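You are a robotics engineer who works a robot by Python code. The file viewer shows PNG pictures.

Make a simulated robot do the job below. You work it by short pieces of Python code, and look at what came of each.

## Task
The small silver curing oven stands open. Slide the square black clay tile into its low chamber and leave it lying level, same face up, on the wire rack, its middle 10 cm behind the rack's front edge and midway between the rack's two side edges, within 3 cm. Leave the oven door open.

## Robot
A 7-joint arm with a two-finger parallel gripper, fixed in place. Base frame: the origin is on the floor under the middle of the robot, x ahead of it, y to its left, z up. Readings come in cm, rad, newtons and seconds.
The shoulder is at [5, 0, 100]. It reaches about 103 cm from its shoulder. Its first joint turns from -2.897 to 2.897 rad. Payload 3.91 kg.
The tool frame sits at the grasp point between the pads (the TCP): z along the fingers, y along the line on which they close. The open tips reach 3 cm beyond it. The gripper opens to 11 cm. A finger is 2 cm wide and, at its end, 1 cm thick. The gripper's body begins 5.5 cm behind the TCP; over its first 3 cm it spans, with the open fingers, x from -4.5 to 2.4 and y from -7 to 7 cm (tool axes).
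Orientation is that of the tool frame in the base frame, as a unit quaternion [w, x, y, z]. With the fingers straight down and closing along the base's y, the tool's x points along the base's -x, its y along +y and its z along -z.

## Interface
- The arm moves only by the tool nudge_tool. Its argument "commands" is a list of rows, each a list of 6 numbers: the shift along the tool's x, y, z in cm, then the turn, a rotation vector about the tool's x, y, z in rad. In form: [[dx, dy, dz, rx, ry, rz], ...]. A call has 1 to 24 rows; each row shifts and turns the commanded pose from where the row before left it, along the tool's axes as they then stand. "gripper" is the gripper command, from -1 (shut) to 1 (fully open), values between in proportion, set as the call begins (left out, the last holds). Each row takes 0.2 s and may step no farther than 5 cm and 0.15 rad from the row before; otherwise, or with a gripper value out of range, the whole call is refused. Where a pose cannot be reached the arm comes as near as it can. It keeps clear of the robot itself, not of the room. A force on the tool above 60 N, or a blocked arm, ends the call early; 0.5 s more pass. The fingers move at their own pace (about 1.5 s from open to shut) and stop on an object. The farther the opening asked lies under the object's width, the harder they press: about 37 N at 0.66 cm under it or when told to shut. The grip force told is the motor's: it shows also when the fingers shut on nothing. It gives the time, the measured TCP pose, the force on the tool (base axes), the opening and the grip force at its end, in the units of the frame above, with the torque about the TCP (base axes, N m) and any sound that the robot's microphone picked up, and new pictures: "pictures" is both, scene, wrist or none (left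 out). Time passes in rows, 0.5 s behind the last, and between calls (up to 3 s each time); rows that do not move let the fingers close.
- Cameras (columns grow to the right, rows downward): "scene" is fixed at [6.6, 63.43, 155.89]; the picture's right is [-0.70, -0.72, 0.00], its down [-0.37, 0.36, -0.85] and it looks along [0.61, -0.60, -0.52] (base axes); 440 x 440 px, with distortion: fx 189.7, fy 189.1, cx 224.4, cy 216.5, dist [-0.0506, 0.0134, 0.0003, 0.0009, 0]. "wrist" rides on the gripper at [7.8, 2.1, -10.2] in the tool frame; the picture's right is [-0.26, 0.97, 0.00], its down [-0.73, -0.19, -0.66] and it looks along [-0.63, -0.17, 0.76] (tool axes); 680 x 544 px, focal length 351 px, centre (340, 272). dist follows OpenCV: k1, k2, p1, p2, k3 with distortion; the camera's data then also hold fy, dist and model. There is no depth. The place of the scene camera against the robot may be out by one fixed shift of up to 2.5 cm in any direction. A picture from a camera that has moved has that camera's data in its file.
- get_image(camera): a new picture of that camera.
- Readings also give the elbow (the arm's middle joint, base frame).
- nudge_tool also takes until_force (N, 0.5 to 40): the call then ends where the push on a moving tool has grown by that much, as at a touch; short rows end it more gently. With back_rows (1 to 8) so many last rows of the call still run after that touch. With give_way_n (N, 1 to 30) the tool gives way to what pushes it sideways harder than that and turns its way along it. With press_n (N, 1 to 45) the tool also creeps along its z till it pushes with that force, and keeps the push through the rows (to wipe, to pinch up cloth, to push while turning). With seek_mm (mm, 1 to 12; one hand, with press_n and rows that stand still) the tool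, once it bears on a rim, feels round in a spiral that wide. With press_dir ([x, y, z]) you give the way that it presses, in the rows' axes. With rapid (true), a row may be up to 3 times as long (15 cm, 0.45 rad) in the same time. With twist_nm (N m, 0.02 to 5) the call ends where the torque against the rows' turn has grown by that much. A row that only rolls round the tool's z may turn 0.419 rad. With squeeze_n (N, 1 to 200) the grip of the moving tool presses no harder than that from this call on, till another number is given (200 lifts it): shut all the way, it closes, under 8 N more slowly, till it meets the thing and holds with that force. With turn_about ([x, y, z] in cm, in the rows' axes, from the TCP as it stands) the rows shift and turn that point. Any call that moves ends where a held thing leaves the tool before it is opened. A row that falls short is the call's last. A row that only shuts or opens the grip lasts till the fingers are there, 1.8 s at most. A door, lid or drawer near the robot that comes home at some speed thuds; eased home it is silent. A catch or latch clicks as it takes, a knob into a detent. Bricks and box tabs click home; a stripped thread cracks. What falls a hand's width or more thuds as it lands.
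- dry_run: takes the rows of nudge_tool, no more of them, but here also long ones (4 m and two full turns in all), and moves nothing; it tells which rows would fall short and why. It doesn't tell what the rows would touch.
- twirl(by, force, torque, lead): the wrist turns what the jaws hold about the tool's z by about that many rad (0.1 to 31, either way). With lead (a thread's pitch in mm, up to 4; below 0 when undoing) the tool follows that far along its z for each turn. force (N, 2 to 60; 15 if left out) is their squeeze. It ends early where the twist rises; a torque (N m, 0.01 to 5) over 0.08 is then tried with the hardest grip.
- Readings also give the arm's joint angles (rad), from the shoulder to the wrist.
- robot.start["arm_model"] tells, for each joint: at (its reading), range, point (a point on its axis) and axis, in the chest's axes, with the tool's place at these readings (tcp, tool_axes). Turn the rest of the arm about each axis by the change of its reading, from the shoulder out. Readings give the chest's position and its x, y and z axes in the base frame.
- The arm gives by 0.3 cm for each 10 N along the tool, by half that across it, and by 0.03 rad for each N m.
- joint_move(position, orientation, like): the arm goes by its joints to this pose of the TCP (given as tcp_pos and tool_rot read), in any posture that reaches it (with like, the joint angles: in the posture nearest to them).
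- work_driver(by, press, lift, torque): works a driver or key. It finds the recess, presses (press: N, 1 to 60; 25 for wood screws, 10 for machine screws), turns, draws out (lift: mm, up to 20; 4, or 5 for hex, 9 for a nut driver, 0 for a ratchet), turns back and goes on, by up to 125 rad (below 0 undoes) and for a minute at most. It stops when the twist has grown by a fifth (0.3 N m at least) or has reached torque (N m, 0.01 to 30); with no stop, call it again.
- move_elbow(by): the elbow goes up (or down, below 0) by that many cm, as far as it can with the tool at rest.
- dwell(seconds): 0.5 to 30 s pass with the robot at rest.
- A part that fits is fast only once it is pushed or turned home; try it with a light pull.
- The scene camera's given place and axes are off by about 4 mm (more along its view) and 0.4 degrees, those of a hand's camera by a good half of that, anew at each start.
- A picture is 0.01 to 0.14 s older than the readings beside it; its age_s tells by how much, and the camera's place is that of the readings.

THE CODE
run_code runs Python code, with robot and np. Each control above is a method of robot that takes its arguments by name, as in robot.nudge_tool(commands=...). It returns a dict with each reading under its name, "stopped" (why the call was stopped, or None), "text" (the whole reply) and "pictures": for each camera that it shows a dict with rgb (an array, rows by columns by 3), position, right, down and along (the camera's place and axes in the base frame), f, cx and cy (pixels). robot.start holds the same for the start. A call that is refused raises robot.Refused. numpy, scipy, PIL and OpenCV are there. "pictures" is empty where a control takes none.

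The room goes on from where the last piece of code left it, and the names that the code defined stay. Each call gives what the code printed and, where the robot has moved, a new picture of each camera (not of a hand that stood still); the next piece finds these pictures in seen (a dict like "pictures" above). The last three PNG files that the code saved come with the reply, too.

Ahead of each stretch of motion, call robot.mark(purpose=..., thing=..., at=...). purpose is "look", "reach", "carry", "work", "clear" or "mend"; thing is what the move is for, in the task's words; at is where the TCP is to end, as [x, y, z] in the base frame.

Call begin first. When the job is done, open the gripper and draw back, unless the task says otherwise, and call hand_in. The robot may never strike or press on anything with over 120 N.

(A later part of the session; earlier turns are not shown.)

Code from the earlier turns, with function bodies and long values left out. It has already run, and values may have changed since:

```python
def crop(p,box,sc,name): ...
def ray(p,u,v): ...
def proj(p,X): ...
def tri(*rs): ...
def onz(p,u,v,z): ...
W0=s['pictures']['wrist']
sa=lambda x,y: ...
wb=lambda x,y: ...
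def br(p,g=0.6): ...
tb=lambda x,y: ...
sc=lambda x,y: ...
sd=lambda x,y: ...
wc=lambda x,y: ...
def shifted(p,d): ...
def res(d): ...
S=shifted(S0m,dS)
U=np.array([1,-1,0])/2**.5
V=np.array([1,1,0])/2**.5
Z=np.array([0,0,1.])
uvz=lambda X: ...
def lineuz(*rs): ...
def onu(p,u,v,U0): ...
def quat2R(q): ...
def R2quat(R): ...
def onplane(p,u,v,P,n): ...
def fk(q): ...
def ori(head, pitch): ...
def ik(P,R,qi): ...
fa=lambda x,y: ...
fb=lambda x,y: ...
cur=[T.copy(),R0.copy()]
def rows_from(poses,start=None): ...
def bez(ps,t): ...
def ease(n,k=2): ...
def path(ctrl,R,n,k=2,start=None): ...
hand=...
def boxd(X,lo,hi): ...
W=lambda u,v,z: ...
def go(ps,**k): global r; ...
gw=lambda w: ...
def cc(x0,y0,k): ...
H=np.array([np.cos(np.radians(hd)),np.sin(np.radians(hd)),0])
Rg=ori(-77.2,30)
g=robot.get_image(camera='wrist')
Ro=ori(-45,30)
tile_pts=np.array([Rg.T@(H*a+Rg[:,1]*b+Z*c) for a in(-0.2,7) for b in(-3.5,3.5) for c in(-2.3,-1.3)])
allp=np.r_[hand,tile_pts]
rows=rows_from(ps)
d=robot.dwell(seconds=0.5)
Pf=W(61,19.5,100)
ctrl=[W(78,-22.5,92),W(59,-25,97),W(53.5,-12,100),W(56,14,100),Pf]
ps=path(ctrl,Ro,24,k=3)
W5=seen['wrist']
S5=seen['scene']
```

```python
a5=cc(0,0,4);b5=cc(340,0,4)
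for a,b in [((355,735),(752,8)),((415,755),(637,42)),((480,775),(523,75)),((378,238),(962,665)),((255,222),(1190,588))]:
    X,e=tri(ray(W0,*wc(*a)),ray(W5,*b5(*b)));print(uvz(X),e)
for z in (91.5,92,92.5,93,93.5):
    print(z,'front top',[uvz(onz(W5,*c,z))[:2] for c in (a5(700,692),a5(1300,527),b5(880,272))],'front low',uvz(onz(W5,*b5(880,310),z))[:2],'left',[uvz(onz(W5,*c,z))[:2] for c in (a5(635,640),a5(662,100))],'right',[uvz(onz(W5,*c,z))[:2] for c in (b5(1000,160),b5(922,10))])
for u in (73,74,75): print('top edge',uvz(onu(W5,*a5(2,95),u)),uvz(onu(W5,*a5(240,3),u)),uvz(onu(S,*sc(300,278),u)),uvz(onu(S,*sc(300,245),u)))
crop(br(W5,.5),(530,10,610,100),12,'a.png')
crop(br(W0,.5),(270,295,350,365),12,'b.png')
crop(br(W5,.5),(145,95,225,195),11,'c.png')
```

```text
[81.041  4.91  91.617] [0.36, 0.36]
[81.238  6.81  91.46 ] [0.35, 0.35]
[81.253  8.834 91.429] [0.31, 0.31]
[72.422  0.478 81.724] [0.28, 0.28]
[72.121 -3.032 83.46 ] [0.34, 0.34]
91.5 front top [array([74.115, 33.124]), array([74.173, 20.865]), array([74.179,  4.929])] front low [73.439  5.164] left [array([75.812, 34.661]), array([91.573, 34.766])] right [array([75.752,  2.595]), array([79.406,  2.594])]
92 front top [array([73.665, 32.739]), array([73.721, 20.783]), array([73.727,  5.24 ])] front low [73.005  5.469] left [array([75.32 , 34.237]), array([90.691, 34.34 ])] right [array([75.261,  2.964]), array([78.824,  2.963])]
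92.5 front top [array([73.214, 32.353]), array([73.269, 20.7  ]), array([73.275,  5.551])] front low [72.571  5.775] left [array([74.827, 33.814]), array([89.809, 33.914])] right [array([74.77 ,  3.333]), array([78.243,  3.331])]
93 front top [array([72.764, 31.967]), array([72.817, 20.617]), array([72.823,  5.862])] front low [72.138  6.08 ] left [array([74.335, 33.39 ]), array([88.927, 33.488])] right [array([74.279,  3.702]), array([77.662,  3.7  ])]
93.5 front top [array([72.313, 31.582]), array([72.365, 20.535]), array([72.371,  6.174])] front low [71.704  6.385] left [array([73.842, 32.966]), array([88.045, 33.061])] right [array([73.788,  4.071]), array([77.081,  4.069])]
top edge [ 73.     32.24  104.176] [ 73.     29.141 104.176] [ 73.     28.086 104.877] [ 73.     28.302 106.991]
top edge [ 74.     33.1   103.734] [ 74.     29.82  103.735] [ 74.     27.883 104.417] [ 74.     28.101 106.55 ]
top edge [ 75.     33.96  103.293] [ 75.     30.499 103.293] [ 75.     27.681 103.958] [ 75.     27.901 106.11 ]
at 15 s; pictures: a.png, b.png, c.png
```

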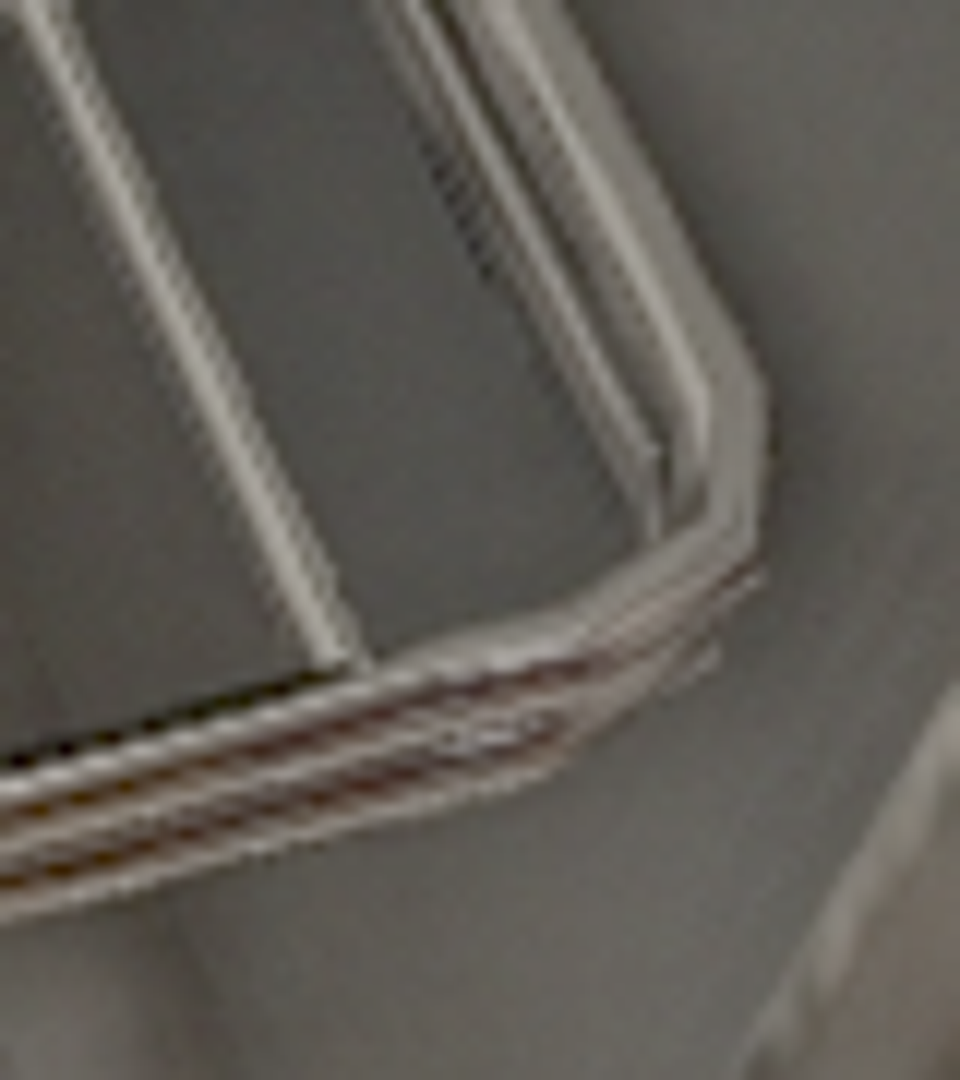

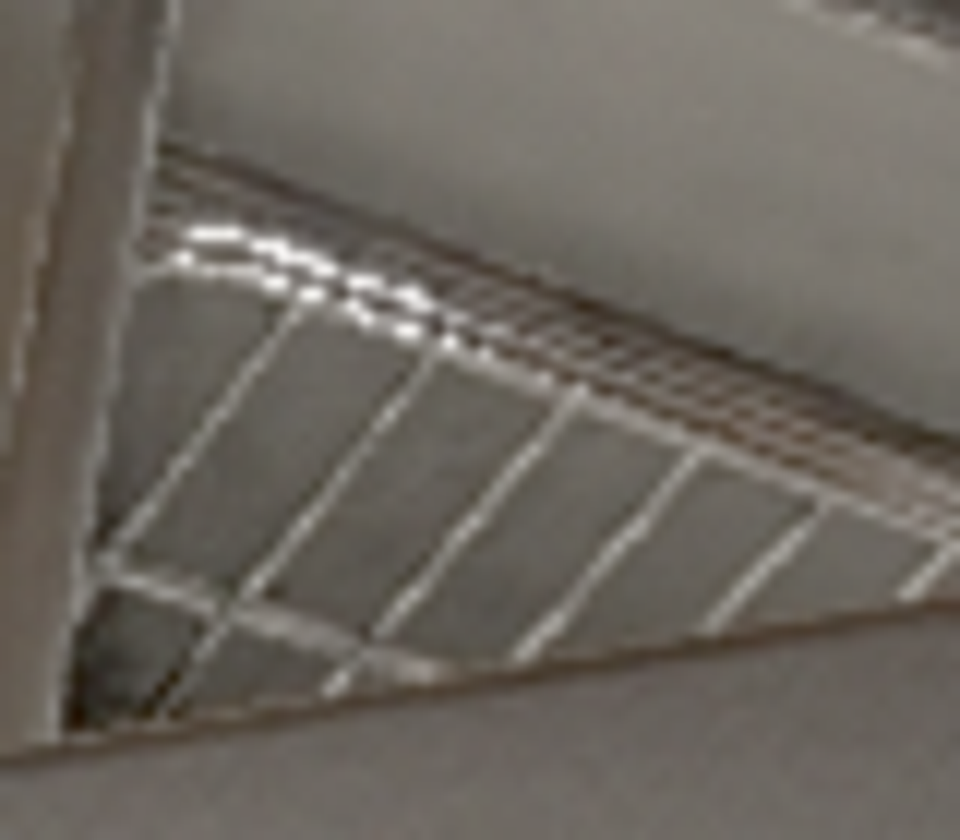

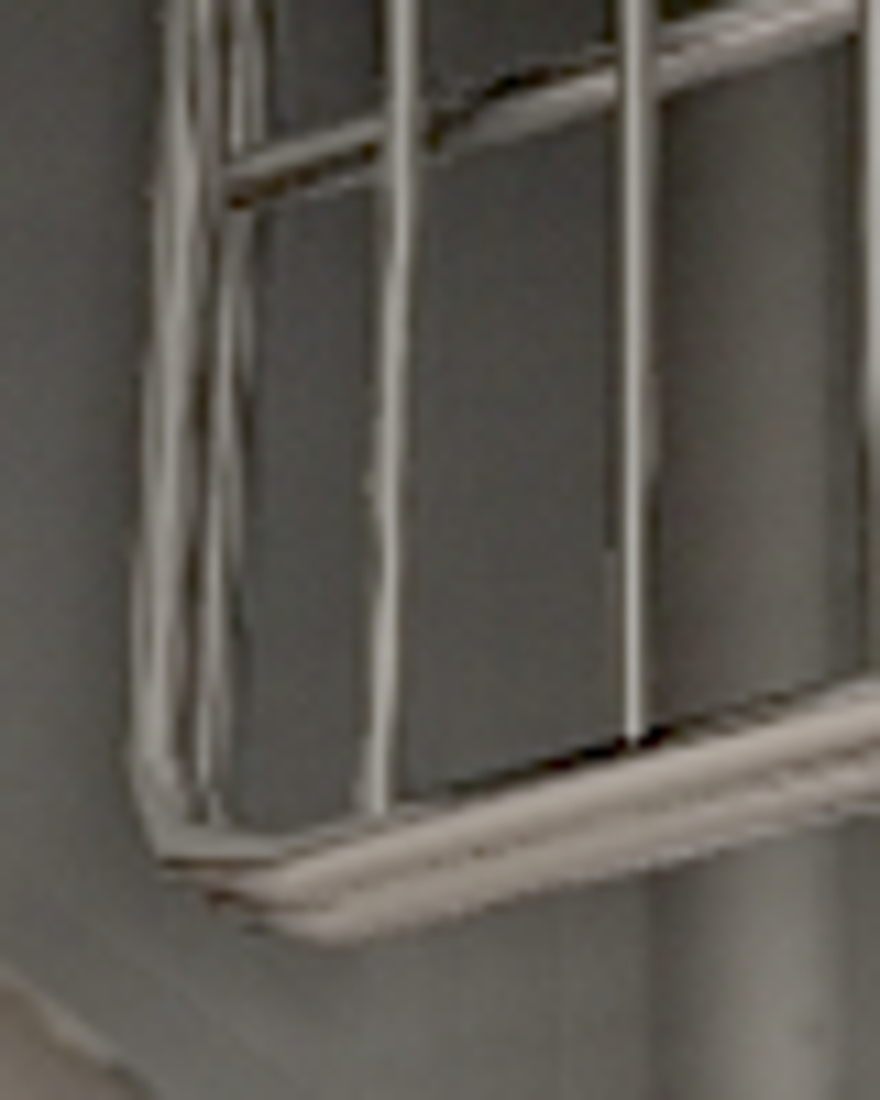

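```python
P6=W(71,18.6,95.8)
robot.mark(purpose='carry',thing='square black clay tile',at=P6.tolist())
go(path([W(65.5,18.8,96.8),P6],Ro,8));
```

```text
t: 17.2
tcp_pos: [63.16, -36.85, 95.74]
tool_rot: [0.192, 0.8, -0.33, 0.462]
contact_force: [-0.9, -0.7, -0.4]
ft_torque: [0.02, -0.01, -0.01]
width: 6.93
grasp_force: 20.7
joint angles: [1.1, 0.644, 0.775, 1.967, -2.299, 0.695, -0.955]
elbow: [19.72, -22.98, 131.85]
joints allow a turn about the tool's z of: [5.236, -2.967]
chest position: [-0.02, 0.0, 100.06]
chest axes: [[1.0, 0.0, -0.0001], [0.0, 1.0, 0.0], [0.0001, 0.0, 1.0]]
uvz [70.718 18.604 95.74 ] err [-0.197  0.202 -0.06 ] [-0.002  0.001  0.002]
at 17 s; pictures: scene, wrist
```

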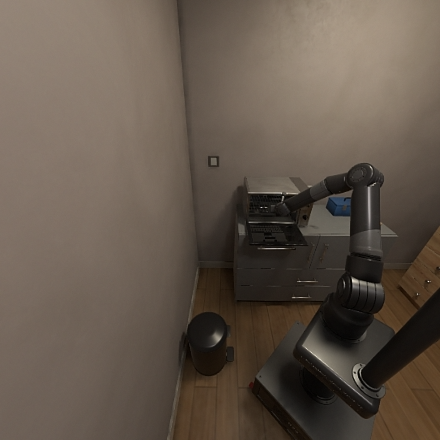

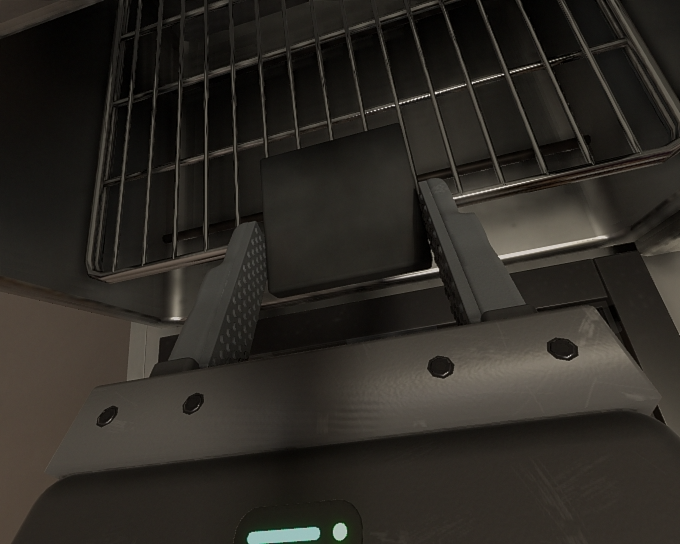

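```python
W6=seen['wrist'];S6=seen['scene']
crop(br(W6,.5),(0,0,340,330),4,'a.png')
crop(br(W6,.5),(340,0,680,290),4,'b.png')
crop(br(W6,.5),(590,20,680,190),8,'c.png')
```

```text
at 17 s; pictures: a.png, b.png, c.png
```

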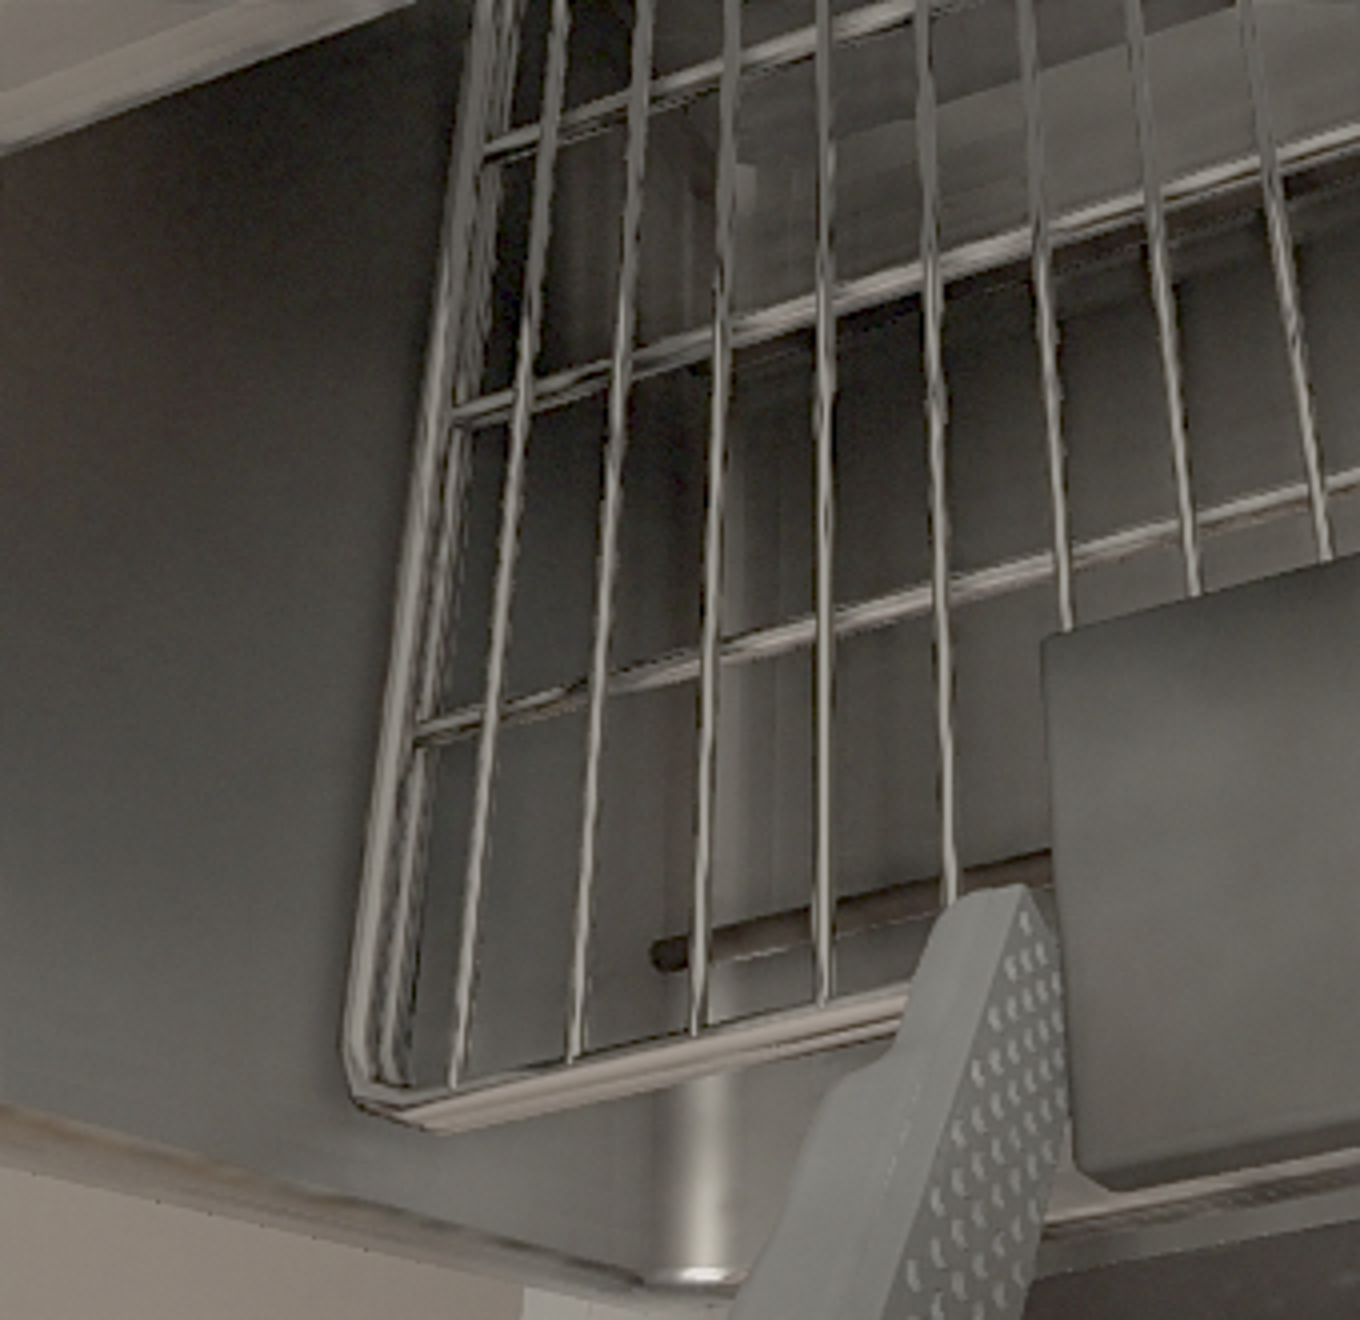

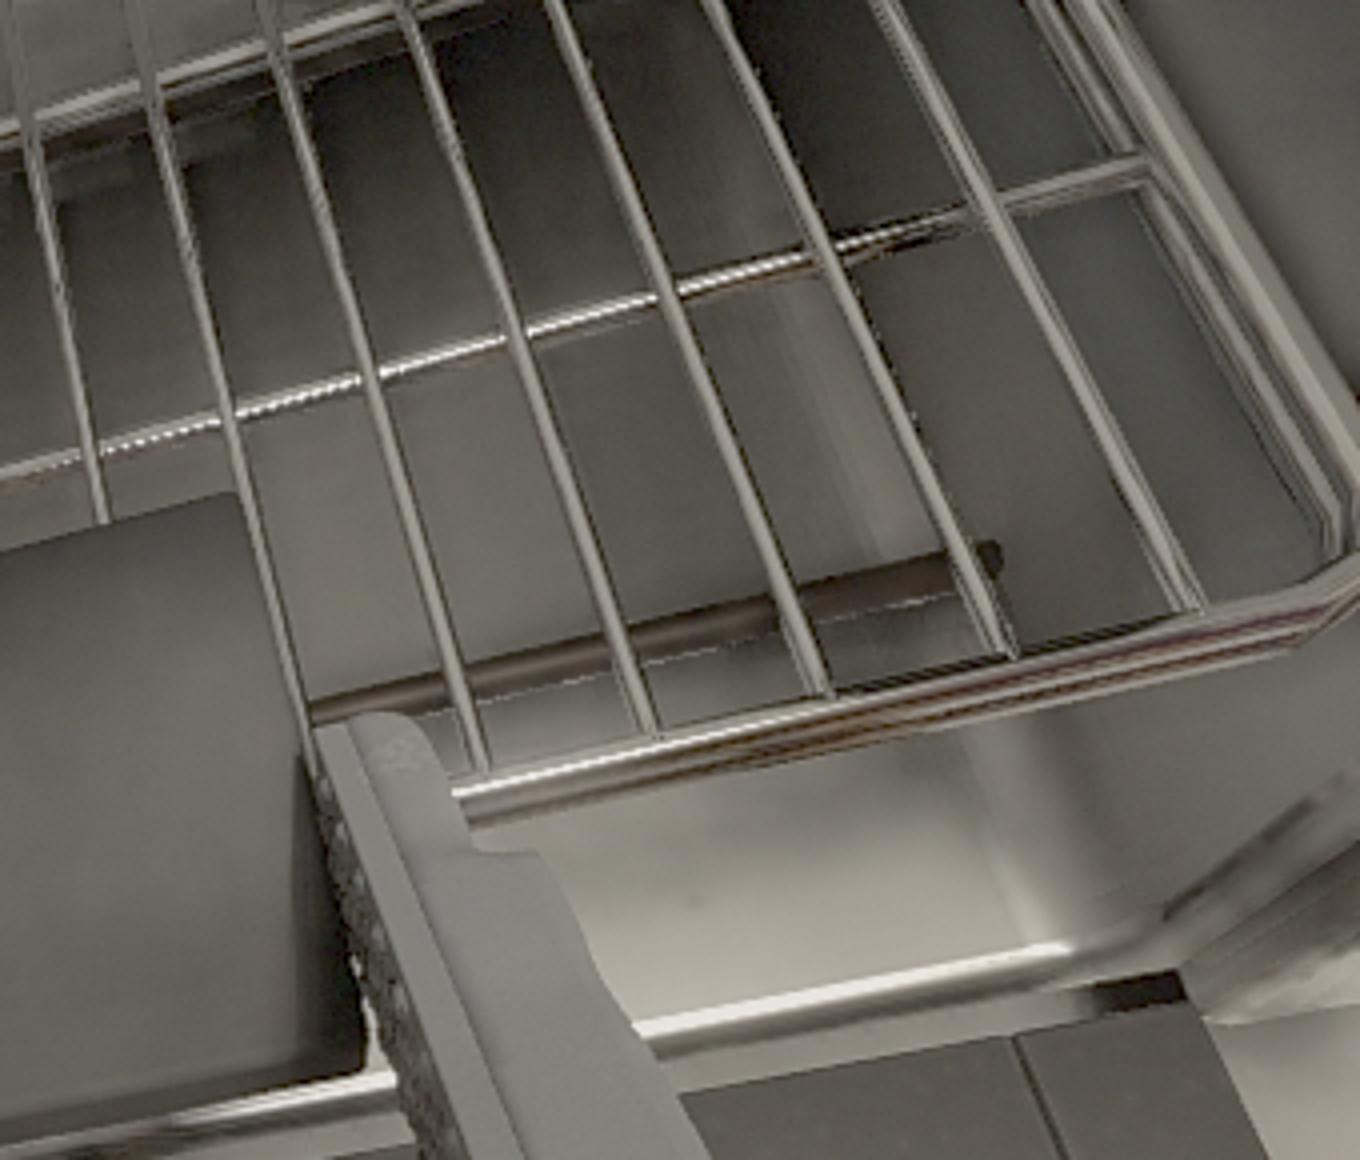

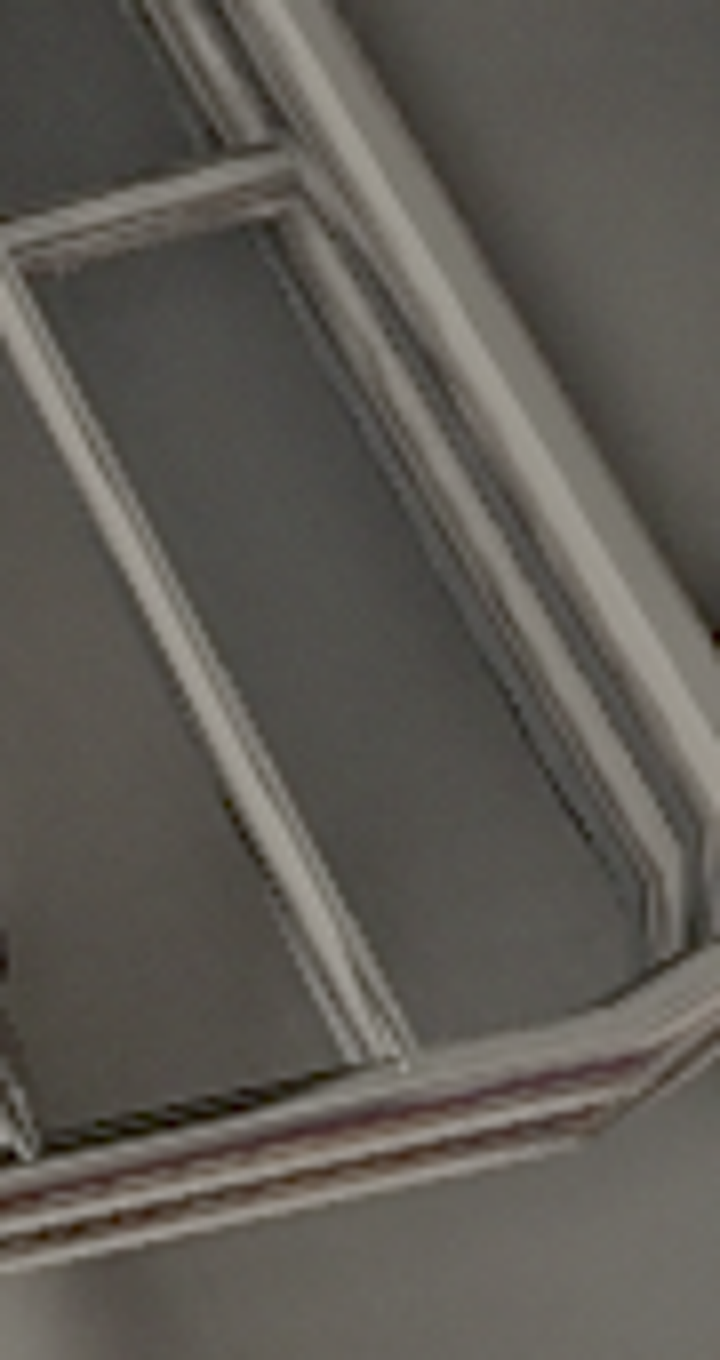

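```python
for n,f_,a,b in [('x R1',b5,(752,8),(988,207)),('x R2',b5,(637,42),(823,252)),('x R3',b5,(523,75),(668,297)),('x R5',b5,(308,143),(371,380)),('x L1',a5,(727,432),(491,717)),('x L2',a5,(812,407),(600,686)),('x2 L1',a5,(735,198),(523,396)),
 ('end R1',b5,(873,262),(1192,612)),('end R2',b5,(742,295),(1005,655)),('end R3',b5,(620,331),(824,696)),('end R4',b5,(499,365),(652,738)),('end L1',a5,(717,675),(455,1088)),('end L2',a5,(811,650),(573,1061)),('end L3',a5,(903,626),(696,1033)),('end L4',a5,(998,598),(823,1005)),('panel',b5,(962,665),(1210,1022))]:
    X,e=tri(ray(W5,*f_(*a)),ray(W6,*f_(*b)));print(n,uvz(X),e)
print('top edge',lineuz(ray(W5,*a5(2,95)),ray(W6,*a5(2,155))),lineuz(ray(W5,*a5(240,3)),ray(W6,*a5(410,3))))
for u in (73,74):print(uvz(onu(W6,*a5(2,155),u)))
# left jamb (vertical edge): intersect in plan view
def lineuv(*rs):
    A=[];b=[]
    for o,d in rs:
        n=np.array([d@V,-(d@U)]);n/=np.linalg.norm(n);A.append(n);b.append(n@[o@U,o@V])
    return np.linalg.lstsq(np.array(A),np.array(b),rcond=None)[0]
print('jamb',lineuv(ray(W5,*a5(300,525)),ray(W6,*a5(100,1130))))
print('rim lower',lineuz(ray(W5,*b5(600,390)),ray(W6,*b5(800,755))))
```

```text
x R1 [81.171  4.741 91.039] [0.01, 0.01]
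x R2 [81.204  6.753 91.022] [0.02, 0.02]
x R3 [80.824  8.931 91.377] [0.01, 0.01]
x R5 [80.862 12.859 91.304] [0.0, 0.0]
x L1 [81.261 33.148 90.941] [0.02, 0.02]
x L2 [81.398 31.191 90.813] [0.02, 0.02]
x2 L1 [88.027 32.983 91.113] [0.0, 0.0]
end R1 [74.498  4.937 91.365] [0.05, 0.05]
end R2 [74.34   7.07  91.615] [0.03, 0.03]
end R3 [74.395  8.965 91.502] [0.03, 0.03]
end R4 [74.29  10.965 91.606] [0.01, 0.01]
end L1 [74.458 32.787 91.388] [0.05, 0.05]
end L2 [74.407 30.713 91.458] [0.03, 0.03]
end L3 [74.466 28.804 91.362] [0.03, 0.03]
end L4 [74.412 26.76  91.462] [0.05, 0.05]
panel [72.144  0.629 81.658] [0.02, 0.02]
top edge [ 69.15  105.875] [ 69.004 105.94 ]
[ 73.     22.99  104.068]
[ 74.     23.89  103.598]
jamb [73.466 35.31 ]
rim lower [74.206 90.488]
at 17 s; pictures: none, as the robot has not moved
```

```python
ps=[(W(*c),Ro) for c in [(72,18.7,95.6),(73.2,18.8,95.3),(74.3,18.85,94.9),(74.9,18.85,94.55)]]+[(W(75.1,18.85,z),Ro) for z in np.arange(94.3,92.9,-0.15)]
robot.mark(purpose='carry',thing='square black clay tile',at=W(75.1,18.85,93.7).tolist())
go(ps,until_force=3);
```

```text
t: 20.1
tcp_pos: [66.54, -39.62, 94.16]
tool_rot: [0.193, 0.8, -0.331, 0.462]
contact_force: [0.7, 0.5, 1.1]
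ft_torque: [-0.02, 0.06, 0.05]
width: 6.93
grasp_force: 21.6
joint angles: [1.047, 0.733, 0.724, 1.838, -2.295, 0.668, -1.007]
elbow: [22.44, -25.04, 129.05]
joints allow a turn about the tool's z of: [5.236, -2.967]
chest position: [-0.03, 0.0, 100.06]
chest axes: [[1.0, 0.0, 0.0], [0.0, 1.0, 0.0], [0.0, 0.0, 1.0]]
stopped in row 8: the force on the tool changed by as much as was asked; the commanded pose now lies on the row's line, as far along as the tool got
uvz [75.066 19.035 94.16 ] err [0. 0. 0.] [0. 0. 0.]
at 20 s; pictures: scene, wrist
```

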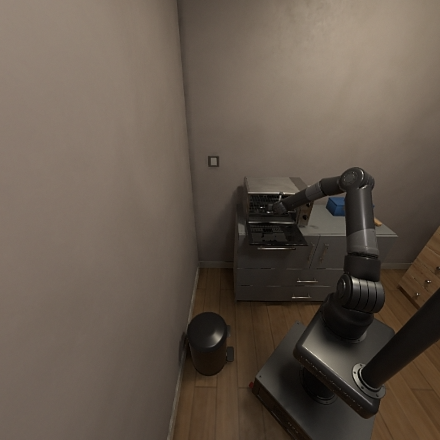

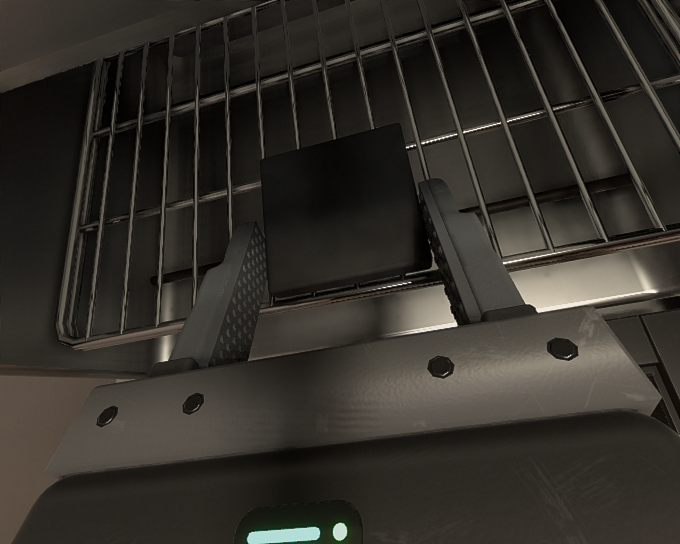

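```python
W7=seen['wrist'];S7=seen['scene']
crop(br(W7,.5),(0,30,340,360),4,'a.png')
crop(br(W7,.5),(340,0,680,320),4,'b.png')
crop(br(S7),(235,170,335,260),11,'c.png')
print(uvz(W7['position']))
print('top edge',lineuz(ray(W5,*a5(2,95)),ray(W6,*a5(2,155)),ray(W7,100,60)))
```

```text
[ 70.124  16.85  105.95 ]
top edge [ 73.743 103.79 ]
at 20 s; pictures: a.png, b.png, c.png
```

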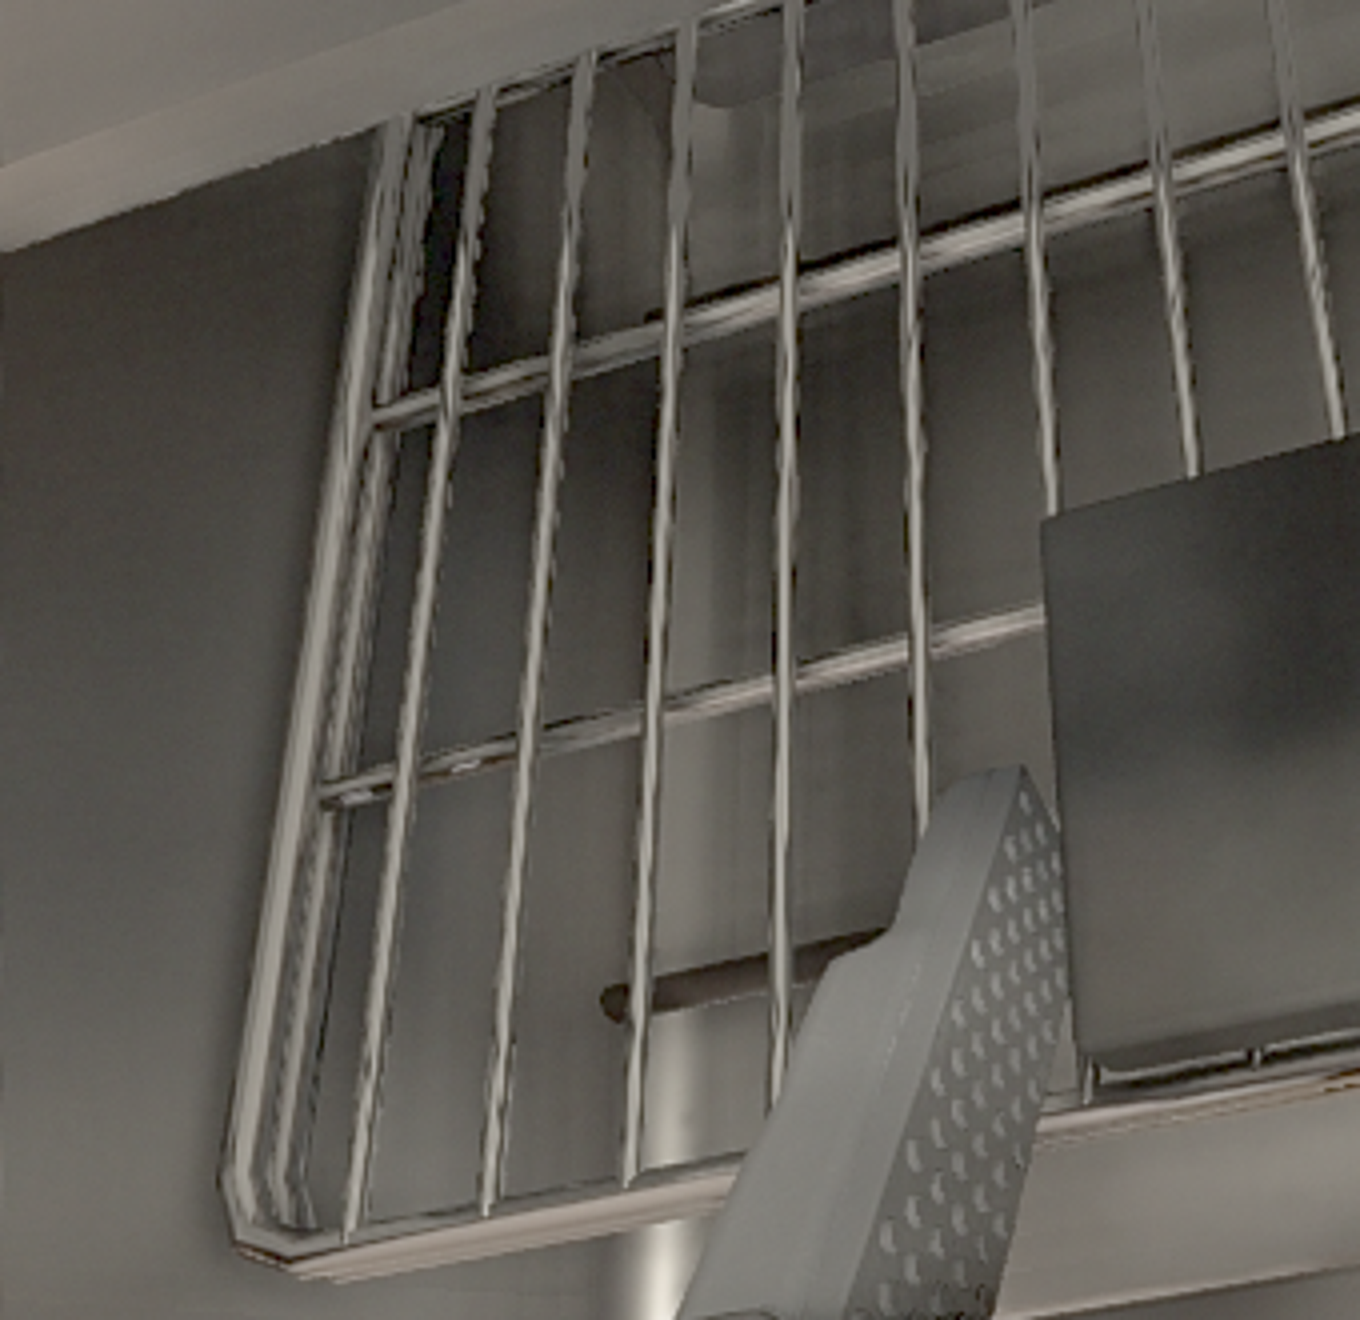

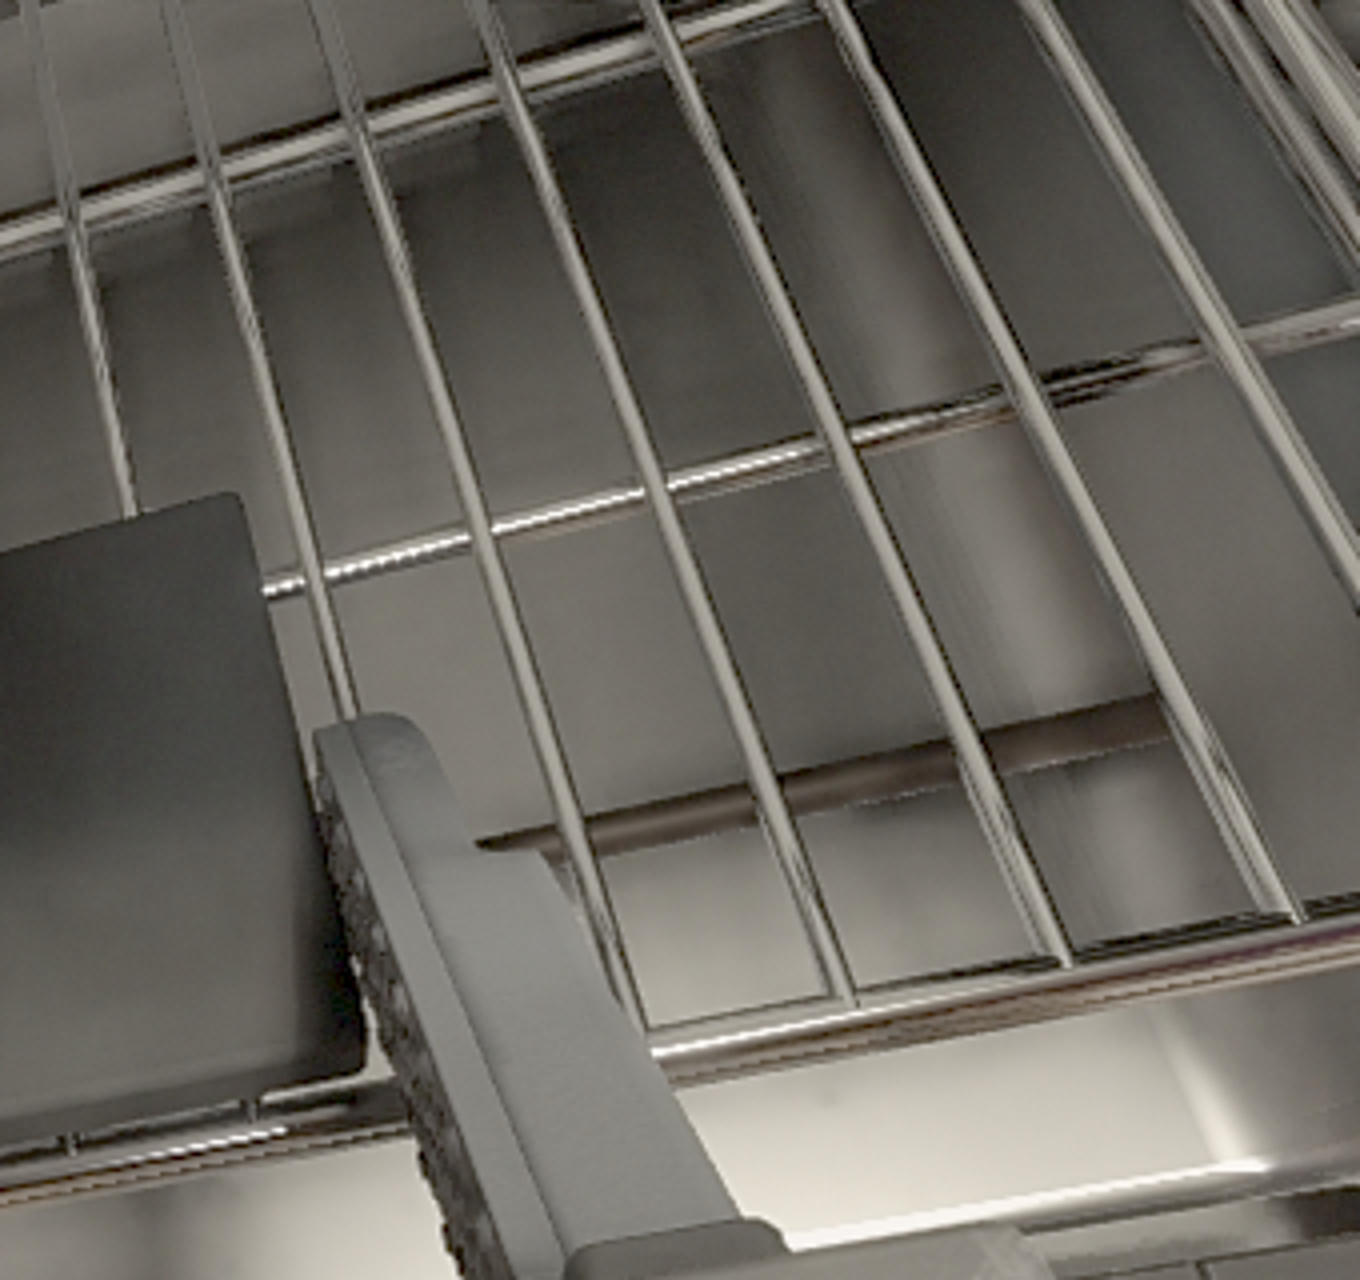

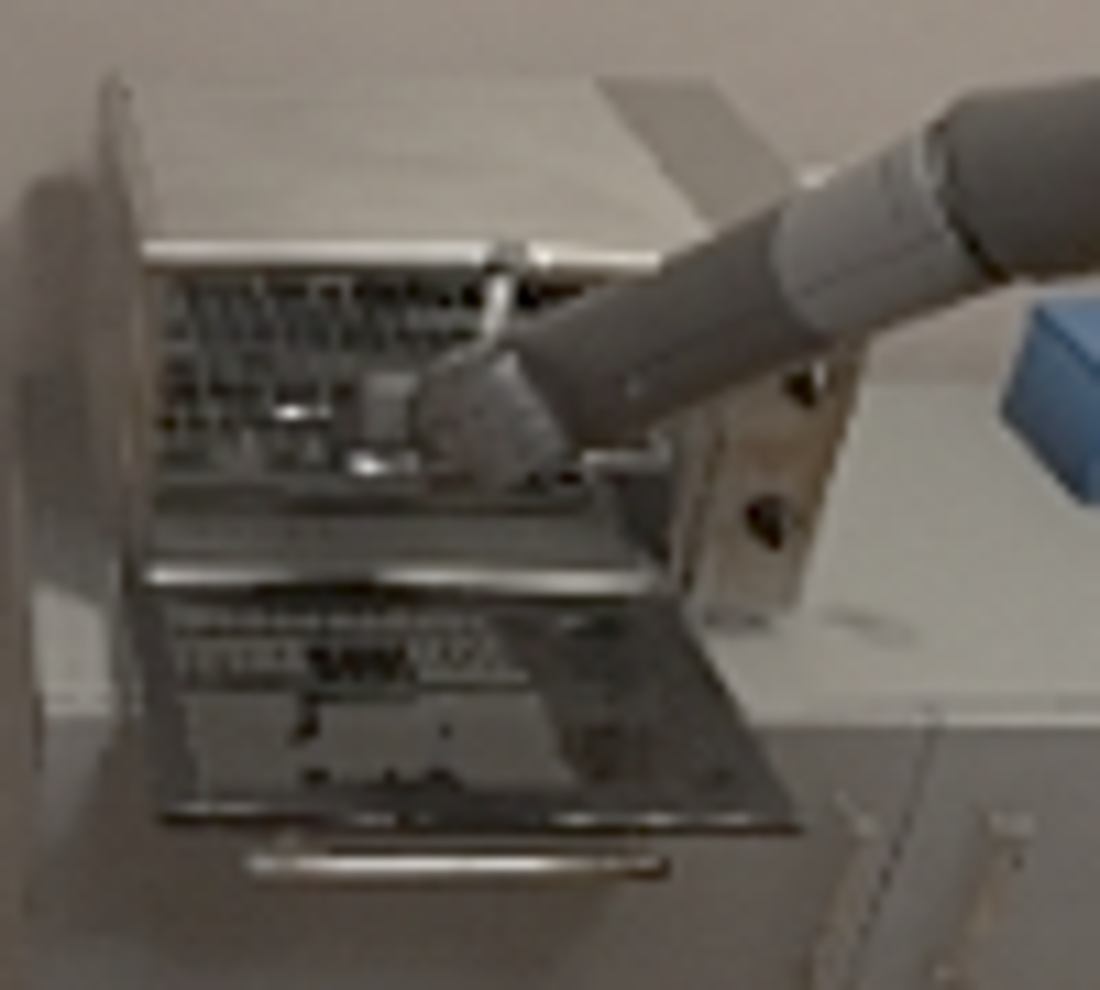

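```python
a7=cc(0,30,4)
for f6,f7,a,b,c in [(a5,a7,(717,675),(455,1088),(352,1240)),(a5,a7,(903,626),(696,1033),(631,1183)),(b5,b5,(620,331),(824,696),(1058,960)),(b5,b5,(499,365),(652,738),(843,1000)),(b5,b5,(308,143),(371,380),(482,537))]:
    X,e=tri(ray(W5,*f6(*a)),ray(W6,*f6(*b)),ray(W7,*f7(*c)));print(uvz(X),e)
F=np.array([-1.05,0,2.8])
F0=cur[0]+cur[1]@F;print(uvz(F0))
Rp=ori(-45,13)
F1=W(73.6,18.95,F0[2]+0.35)
pf=path([F0+0.4*Z-0.8*U,F1],Rp,7,start=[F0,cur[1]])
ps=[(cur[0].copy(),cur[1].copy())]+[(p-R_@F,R_) for p,R_ in pf]
d=robot.dry_run(commands=rows_from(ps));print(d['text'])
if 'every row' in d['text'] and abs(X[2]-F0[2])<0.9:
    robot.mark(purpose='reach',thing='rear edge of the square black clay tile',at=ps[-1][0].tolist())
    go(ps,gripper=gw(8.2))
```

```text
[74.572 32.905 91.26 ] [0.04, 0.08, 0.03]
[74.638 28.944 91.164] [0.03, 0.08, 0.05]
[74.693  8.801 91.121] [0.05, 0.09, 0.05]
[74.692 10.794 91.092] [0.05, 0.11, 0.07]
[81.619 12.708 90.63 ] [0.04, 0.09, 0.05]
[76.97  19.027 91.853]
every row is in reach
at 20 s; pictures: scene, wrist
```

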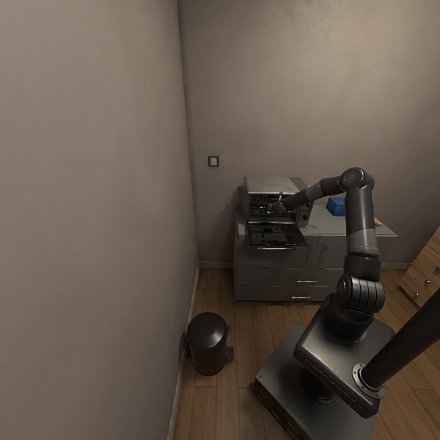

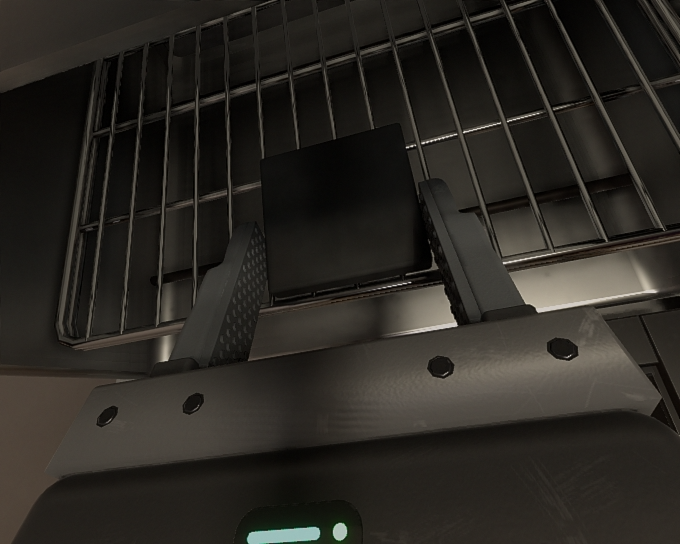

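```python
d=robot.dwell(seconds=1.0);print(d['text'])
for z in (92,92.3,92.6,92.9):
    C=np.array([uvz(onz(W7,*c,z)) for c in [a7(1040,518),b5(238,487),b5(362,1030),a7(1078,1052)]]);print(z,np.linalg.norm(np.roll(C,-1,0)-C,axis=1),C.mean(0))
for z in (91,91.3,91.6,91.9):
    print(z,(onz(W7,*a7(352,1240),z)-onz(W7,*b5(1288,915),z))@V/13, uvz(onz(W7,*b5(200,1098),z)),uvz(onz(W7,*b5(200,1058),92.5)))
crop(br(W7,.45),(225,190,465,330),5.5,'a.png')
```

```text
t: 21.1
tcp_pos: [66.54, -39.62, 94.16]
tool_rot: [0.193, 0.8, -0.331, 0.462]
contact_force: [0.2, -0.3, 1.9]
mean force: [0.02, -0.49, 0.84]
ft_torque: [0.02, 0.04, 0.04]
width: 6.93
grasp_force: 21.7
joint angles: [1.047, 0.733, 0.724, 1.838, -2.295, 0.668, -1.007]
elbow: [22.44, -25.04, 129.05]
chest position: [-0.03, 0.0, 100.06]
chest axes: [[1.0, 0.0, 0.0], [0.0, 1.0, 0.0], [0.0, 0.0, 1.0]]
92 [7.2   7.08  7.095 7.213] [78.614 19.147 92.   ]
92.3 [7.045 6.928 6.943 7.058] [78.432 19.097 92.3  ]
92.6 [6.89  6.776 6.79  6.903] [78.249 19.048 92.6  ]
92.9 [6.735 6.624 6.638 6.748] [78.066 18.998 92.9  ]
91 2.039277083208713 [75.067 17.367 91.   ] [74.989 17.242 92.5  ]
91.3 1.9983551350506792 [74.968 17.357 91.3  ] [74.989 17.242 92.5  ]
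91.6 1.957433186892645 [74.869 17.347 91.6  ] [74.989 17.242 92.5  ]
91.9 1.9165112387346086 [74.77  17.336 91.9  ] [74.989 17.242 92.5  ]
at 21 s; pictures: scene, wrist, a.png
```

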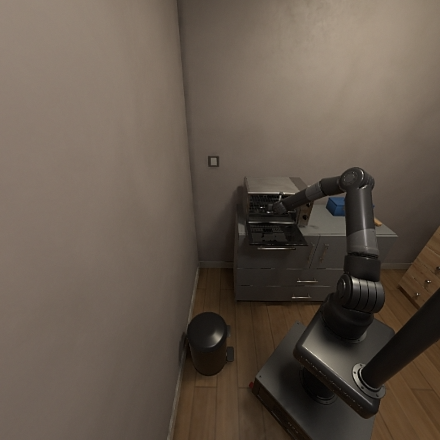

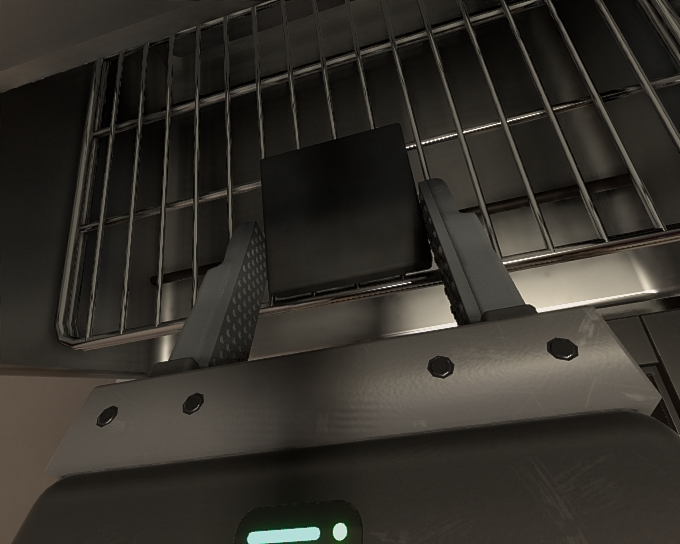

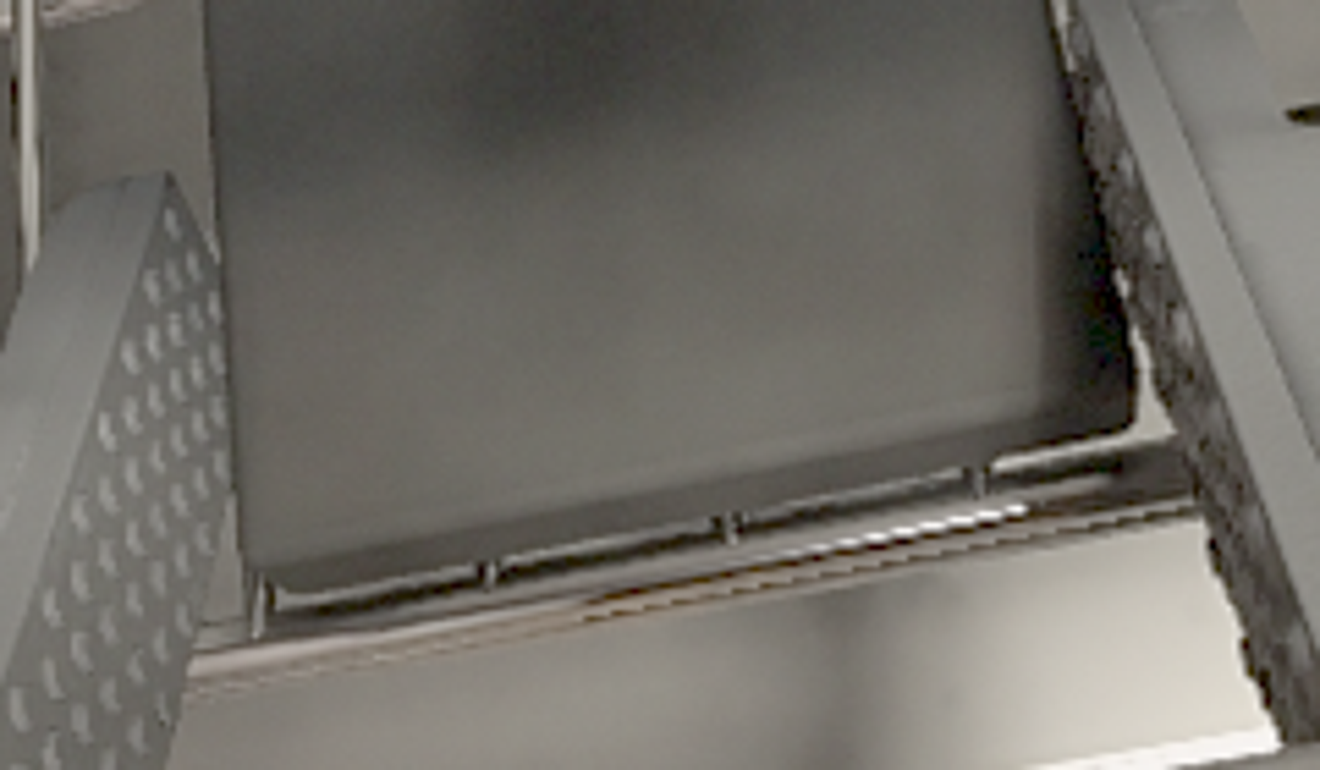

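```python
robot.mark(purpose='reach',thing='rear edge of the square black clay tile',at=ps[-1][0].tolist())
go(ps,gripper=gw(8.2));print(uvz(np.array(r['tcp_pos'])+quat2R(r['tool_rot'])@F))
```

```text
t: 23.7
tcp_pos: [63.53, -36.89, 93.99]
tool_rot: [0.238, 0.724, -0.3, 0.574]
contact_force: [-0.7, 0.4, -0.2]
ft_torque: [-0.02, 0.01, 0.0]
width: 8.2
grasp_force: 0.0
joint angles: [1.087, 0.782, 0.764, 2.033, -2.721, 1.058, -0.679]
elbow: [21.74, -26.8, 127.73]
joints allow a turn about the tool's z of: [4.363, -3.142]
chest position: [-0.02, 0.0, 100.06]
chest axes: [[1.0, 0.0, -0.0001], [0.0, 1.0, 0.0], [0.0001, 0.0, 1.0]]
uvz [71.008 18.837 93.99 ] err [-0.151 -0.009  0.134] [ 0.002  0.002 -0.   ]
[73.495 18.836 92.329]
at 24 s; pictures: scene, wrist
```

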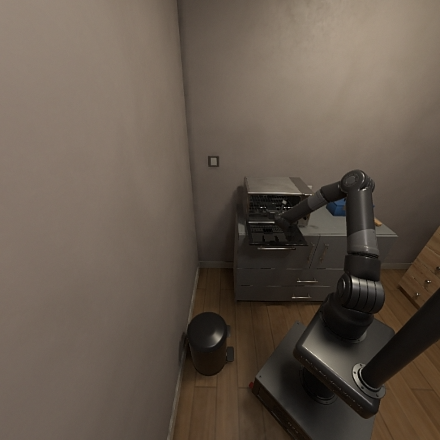

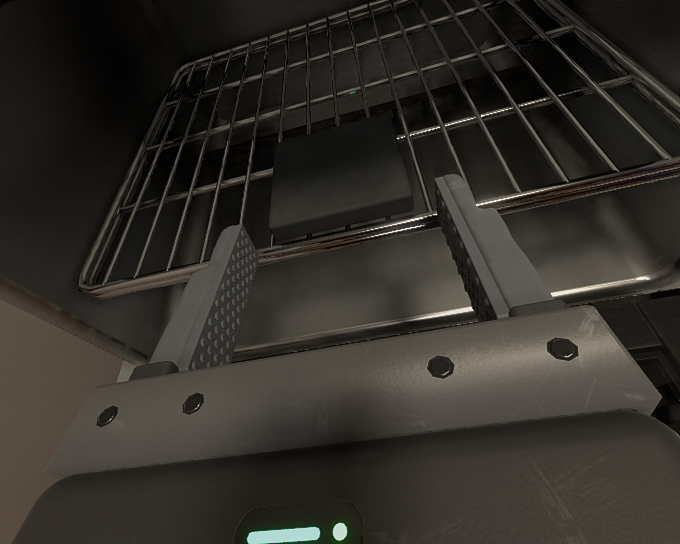

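```python
W8=seen['wrist']
crop(br(W8,.45),(215,95,475,285),5,'a.png')
C=np.array([uvz(onz(W8,*c,92.3)) for c in [(275,142),(391,113),(413,195),(269,227)]]);print(C,C.mean(0))
print([uvz(onz(W8,*c,91.3)) for c in [(100,289),(390,226),(660,168),(84,275),(150,128),(600,35),(670,100)]])
Tn=np.array(r['tcp_pos']);Rn=quat2R(r['tool_rot'])
print([uvz(onplane(W8,*c,Tn-Rn[:,1]*4.1,Rn[:,1])) for c in [(241,224),(258,255)]],uvz(W8['position']))
```

```text
[[82.278 22.76  92.3  ]
 [81.968 15.621 92.3  ]
 [75.017 15.61  92.3  ]
 [75.113 22.678 92.3  ]] [78.594 19.167 92.3  ]
[array([74.412, 33.152, 91.3  ]), array([74.37 , 16.904, 91.3  ]), array([74.305,  5.531, 91.3  ]), array([75.765, 34.81 , 91.3  ]), array([91.115, 34.987, 91.3  ]), array([85.73 ,  2.661, 91.3  ]), array([78.398,  2.942, 91.3  ])]
[array([73.523, 22.936, 94.335]), array([73.151, 22.936, 92.631])] [ 62.94   16.751 103.82 ]
at 24 s; pictures: a.png
```

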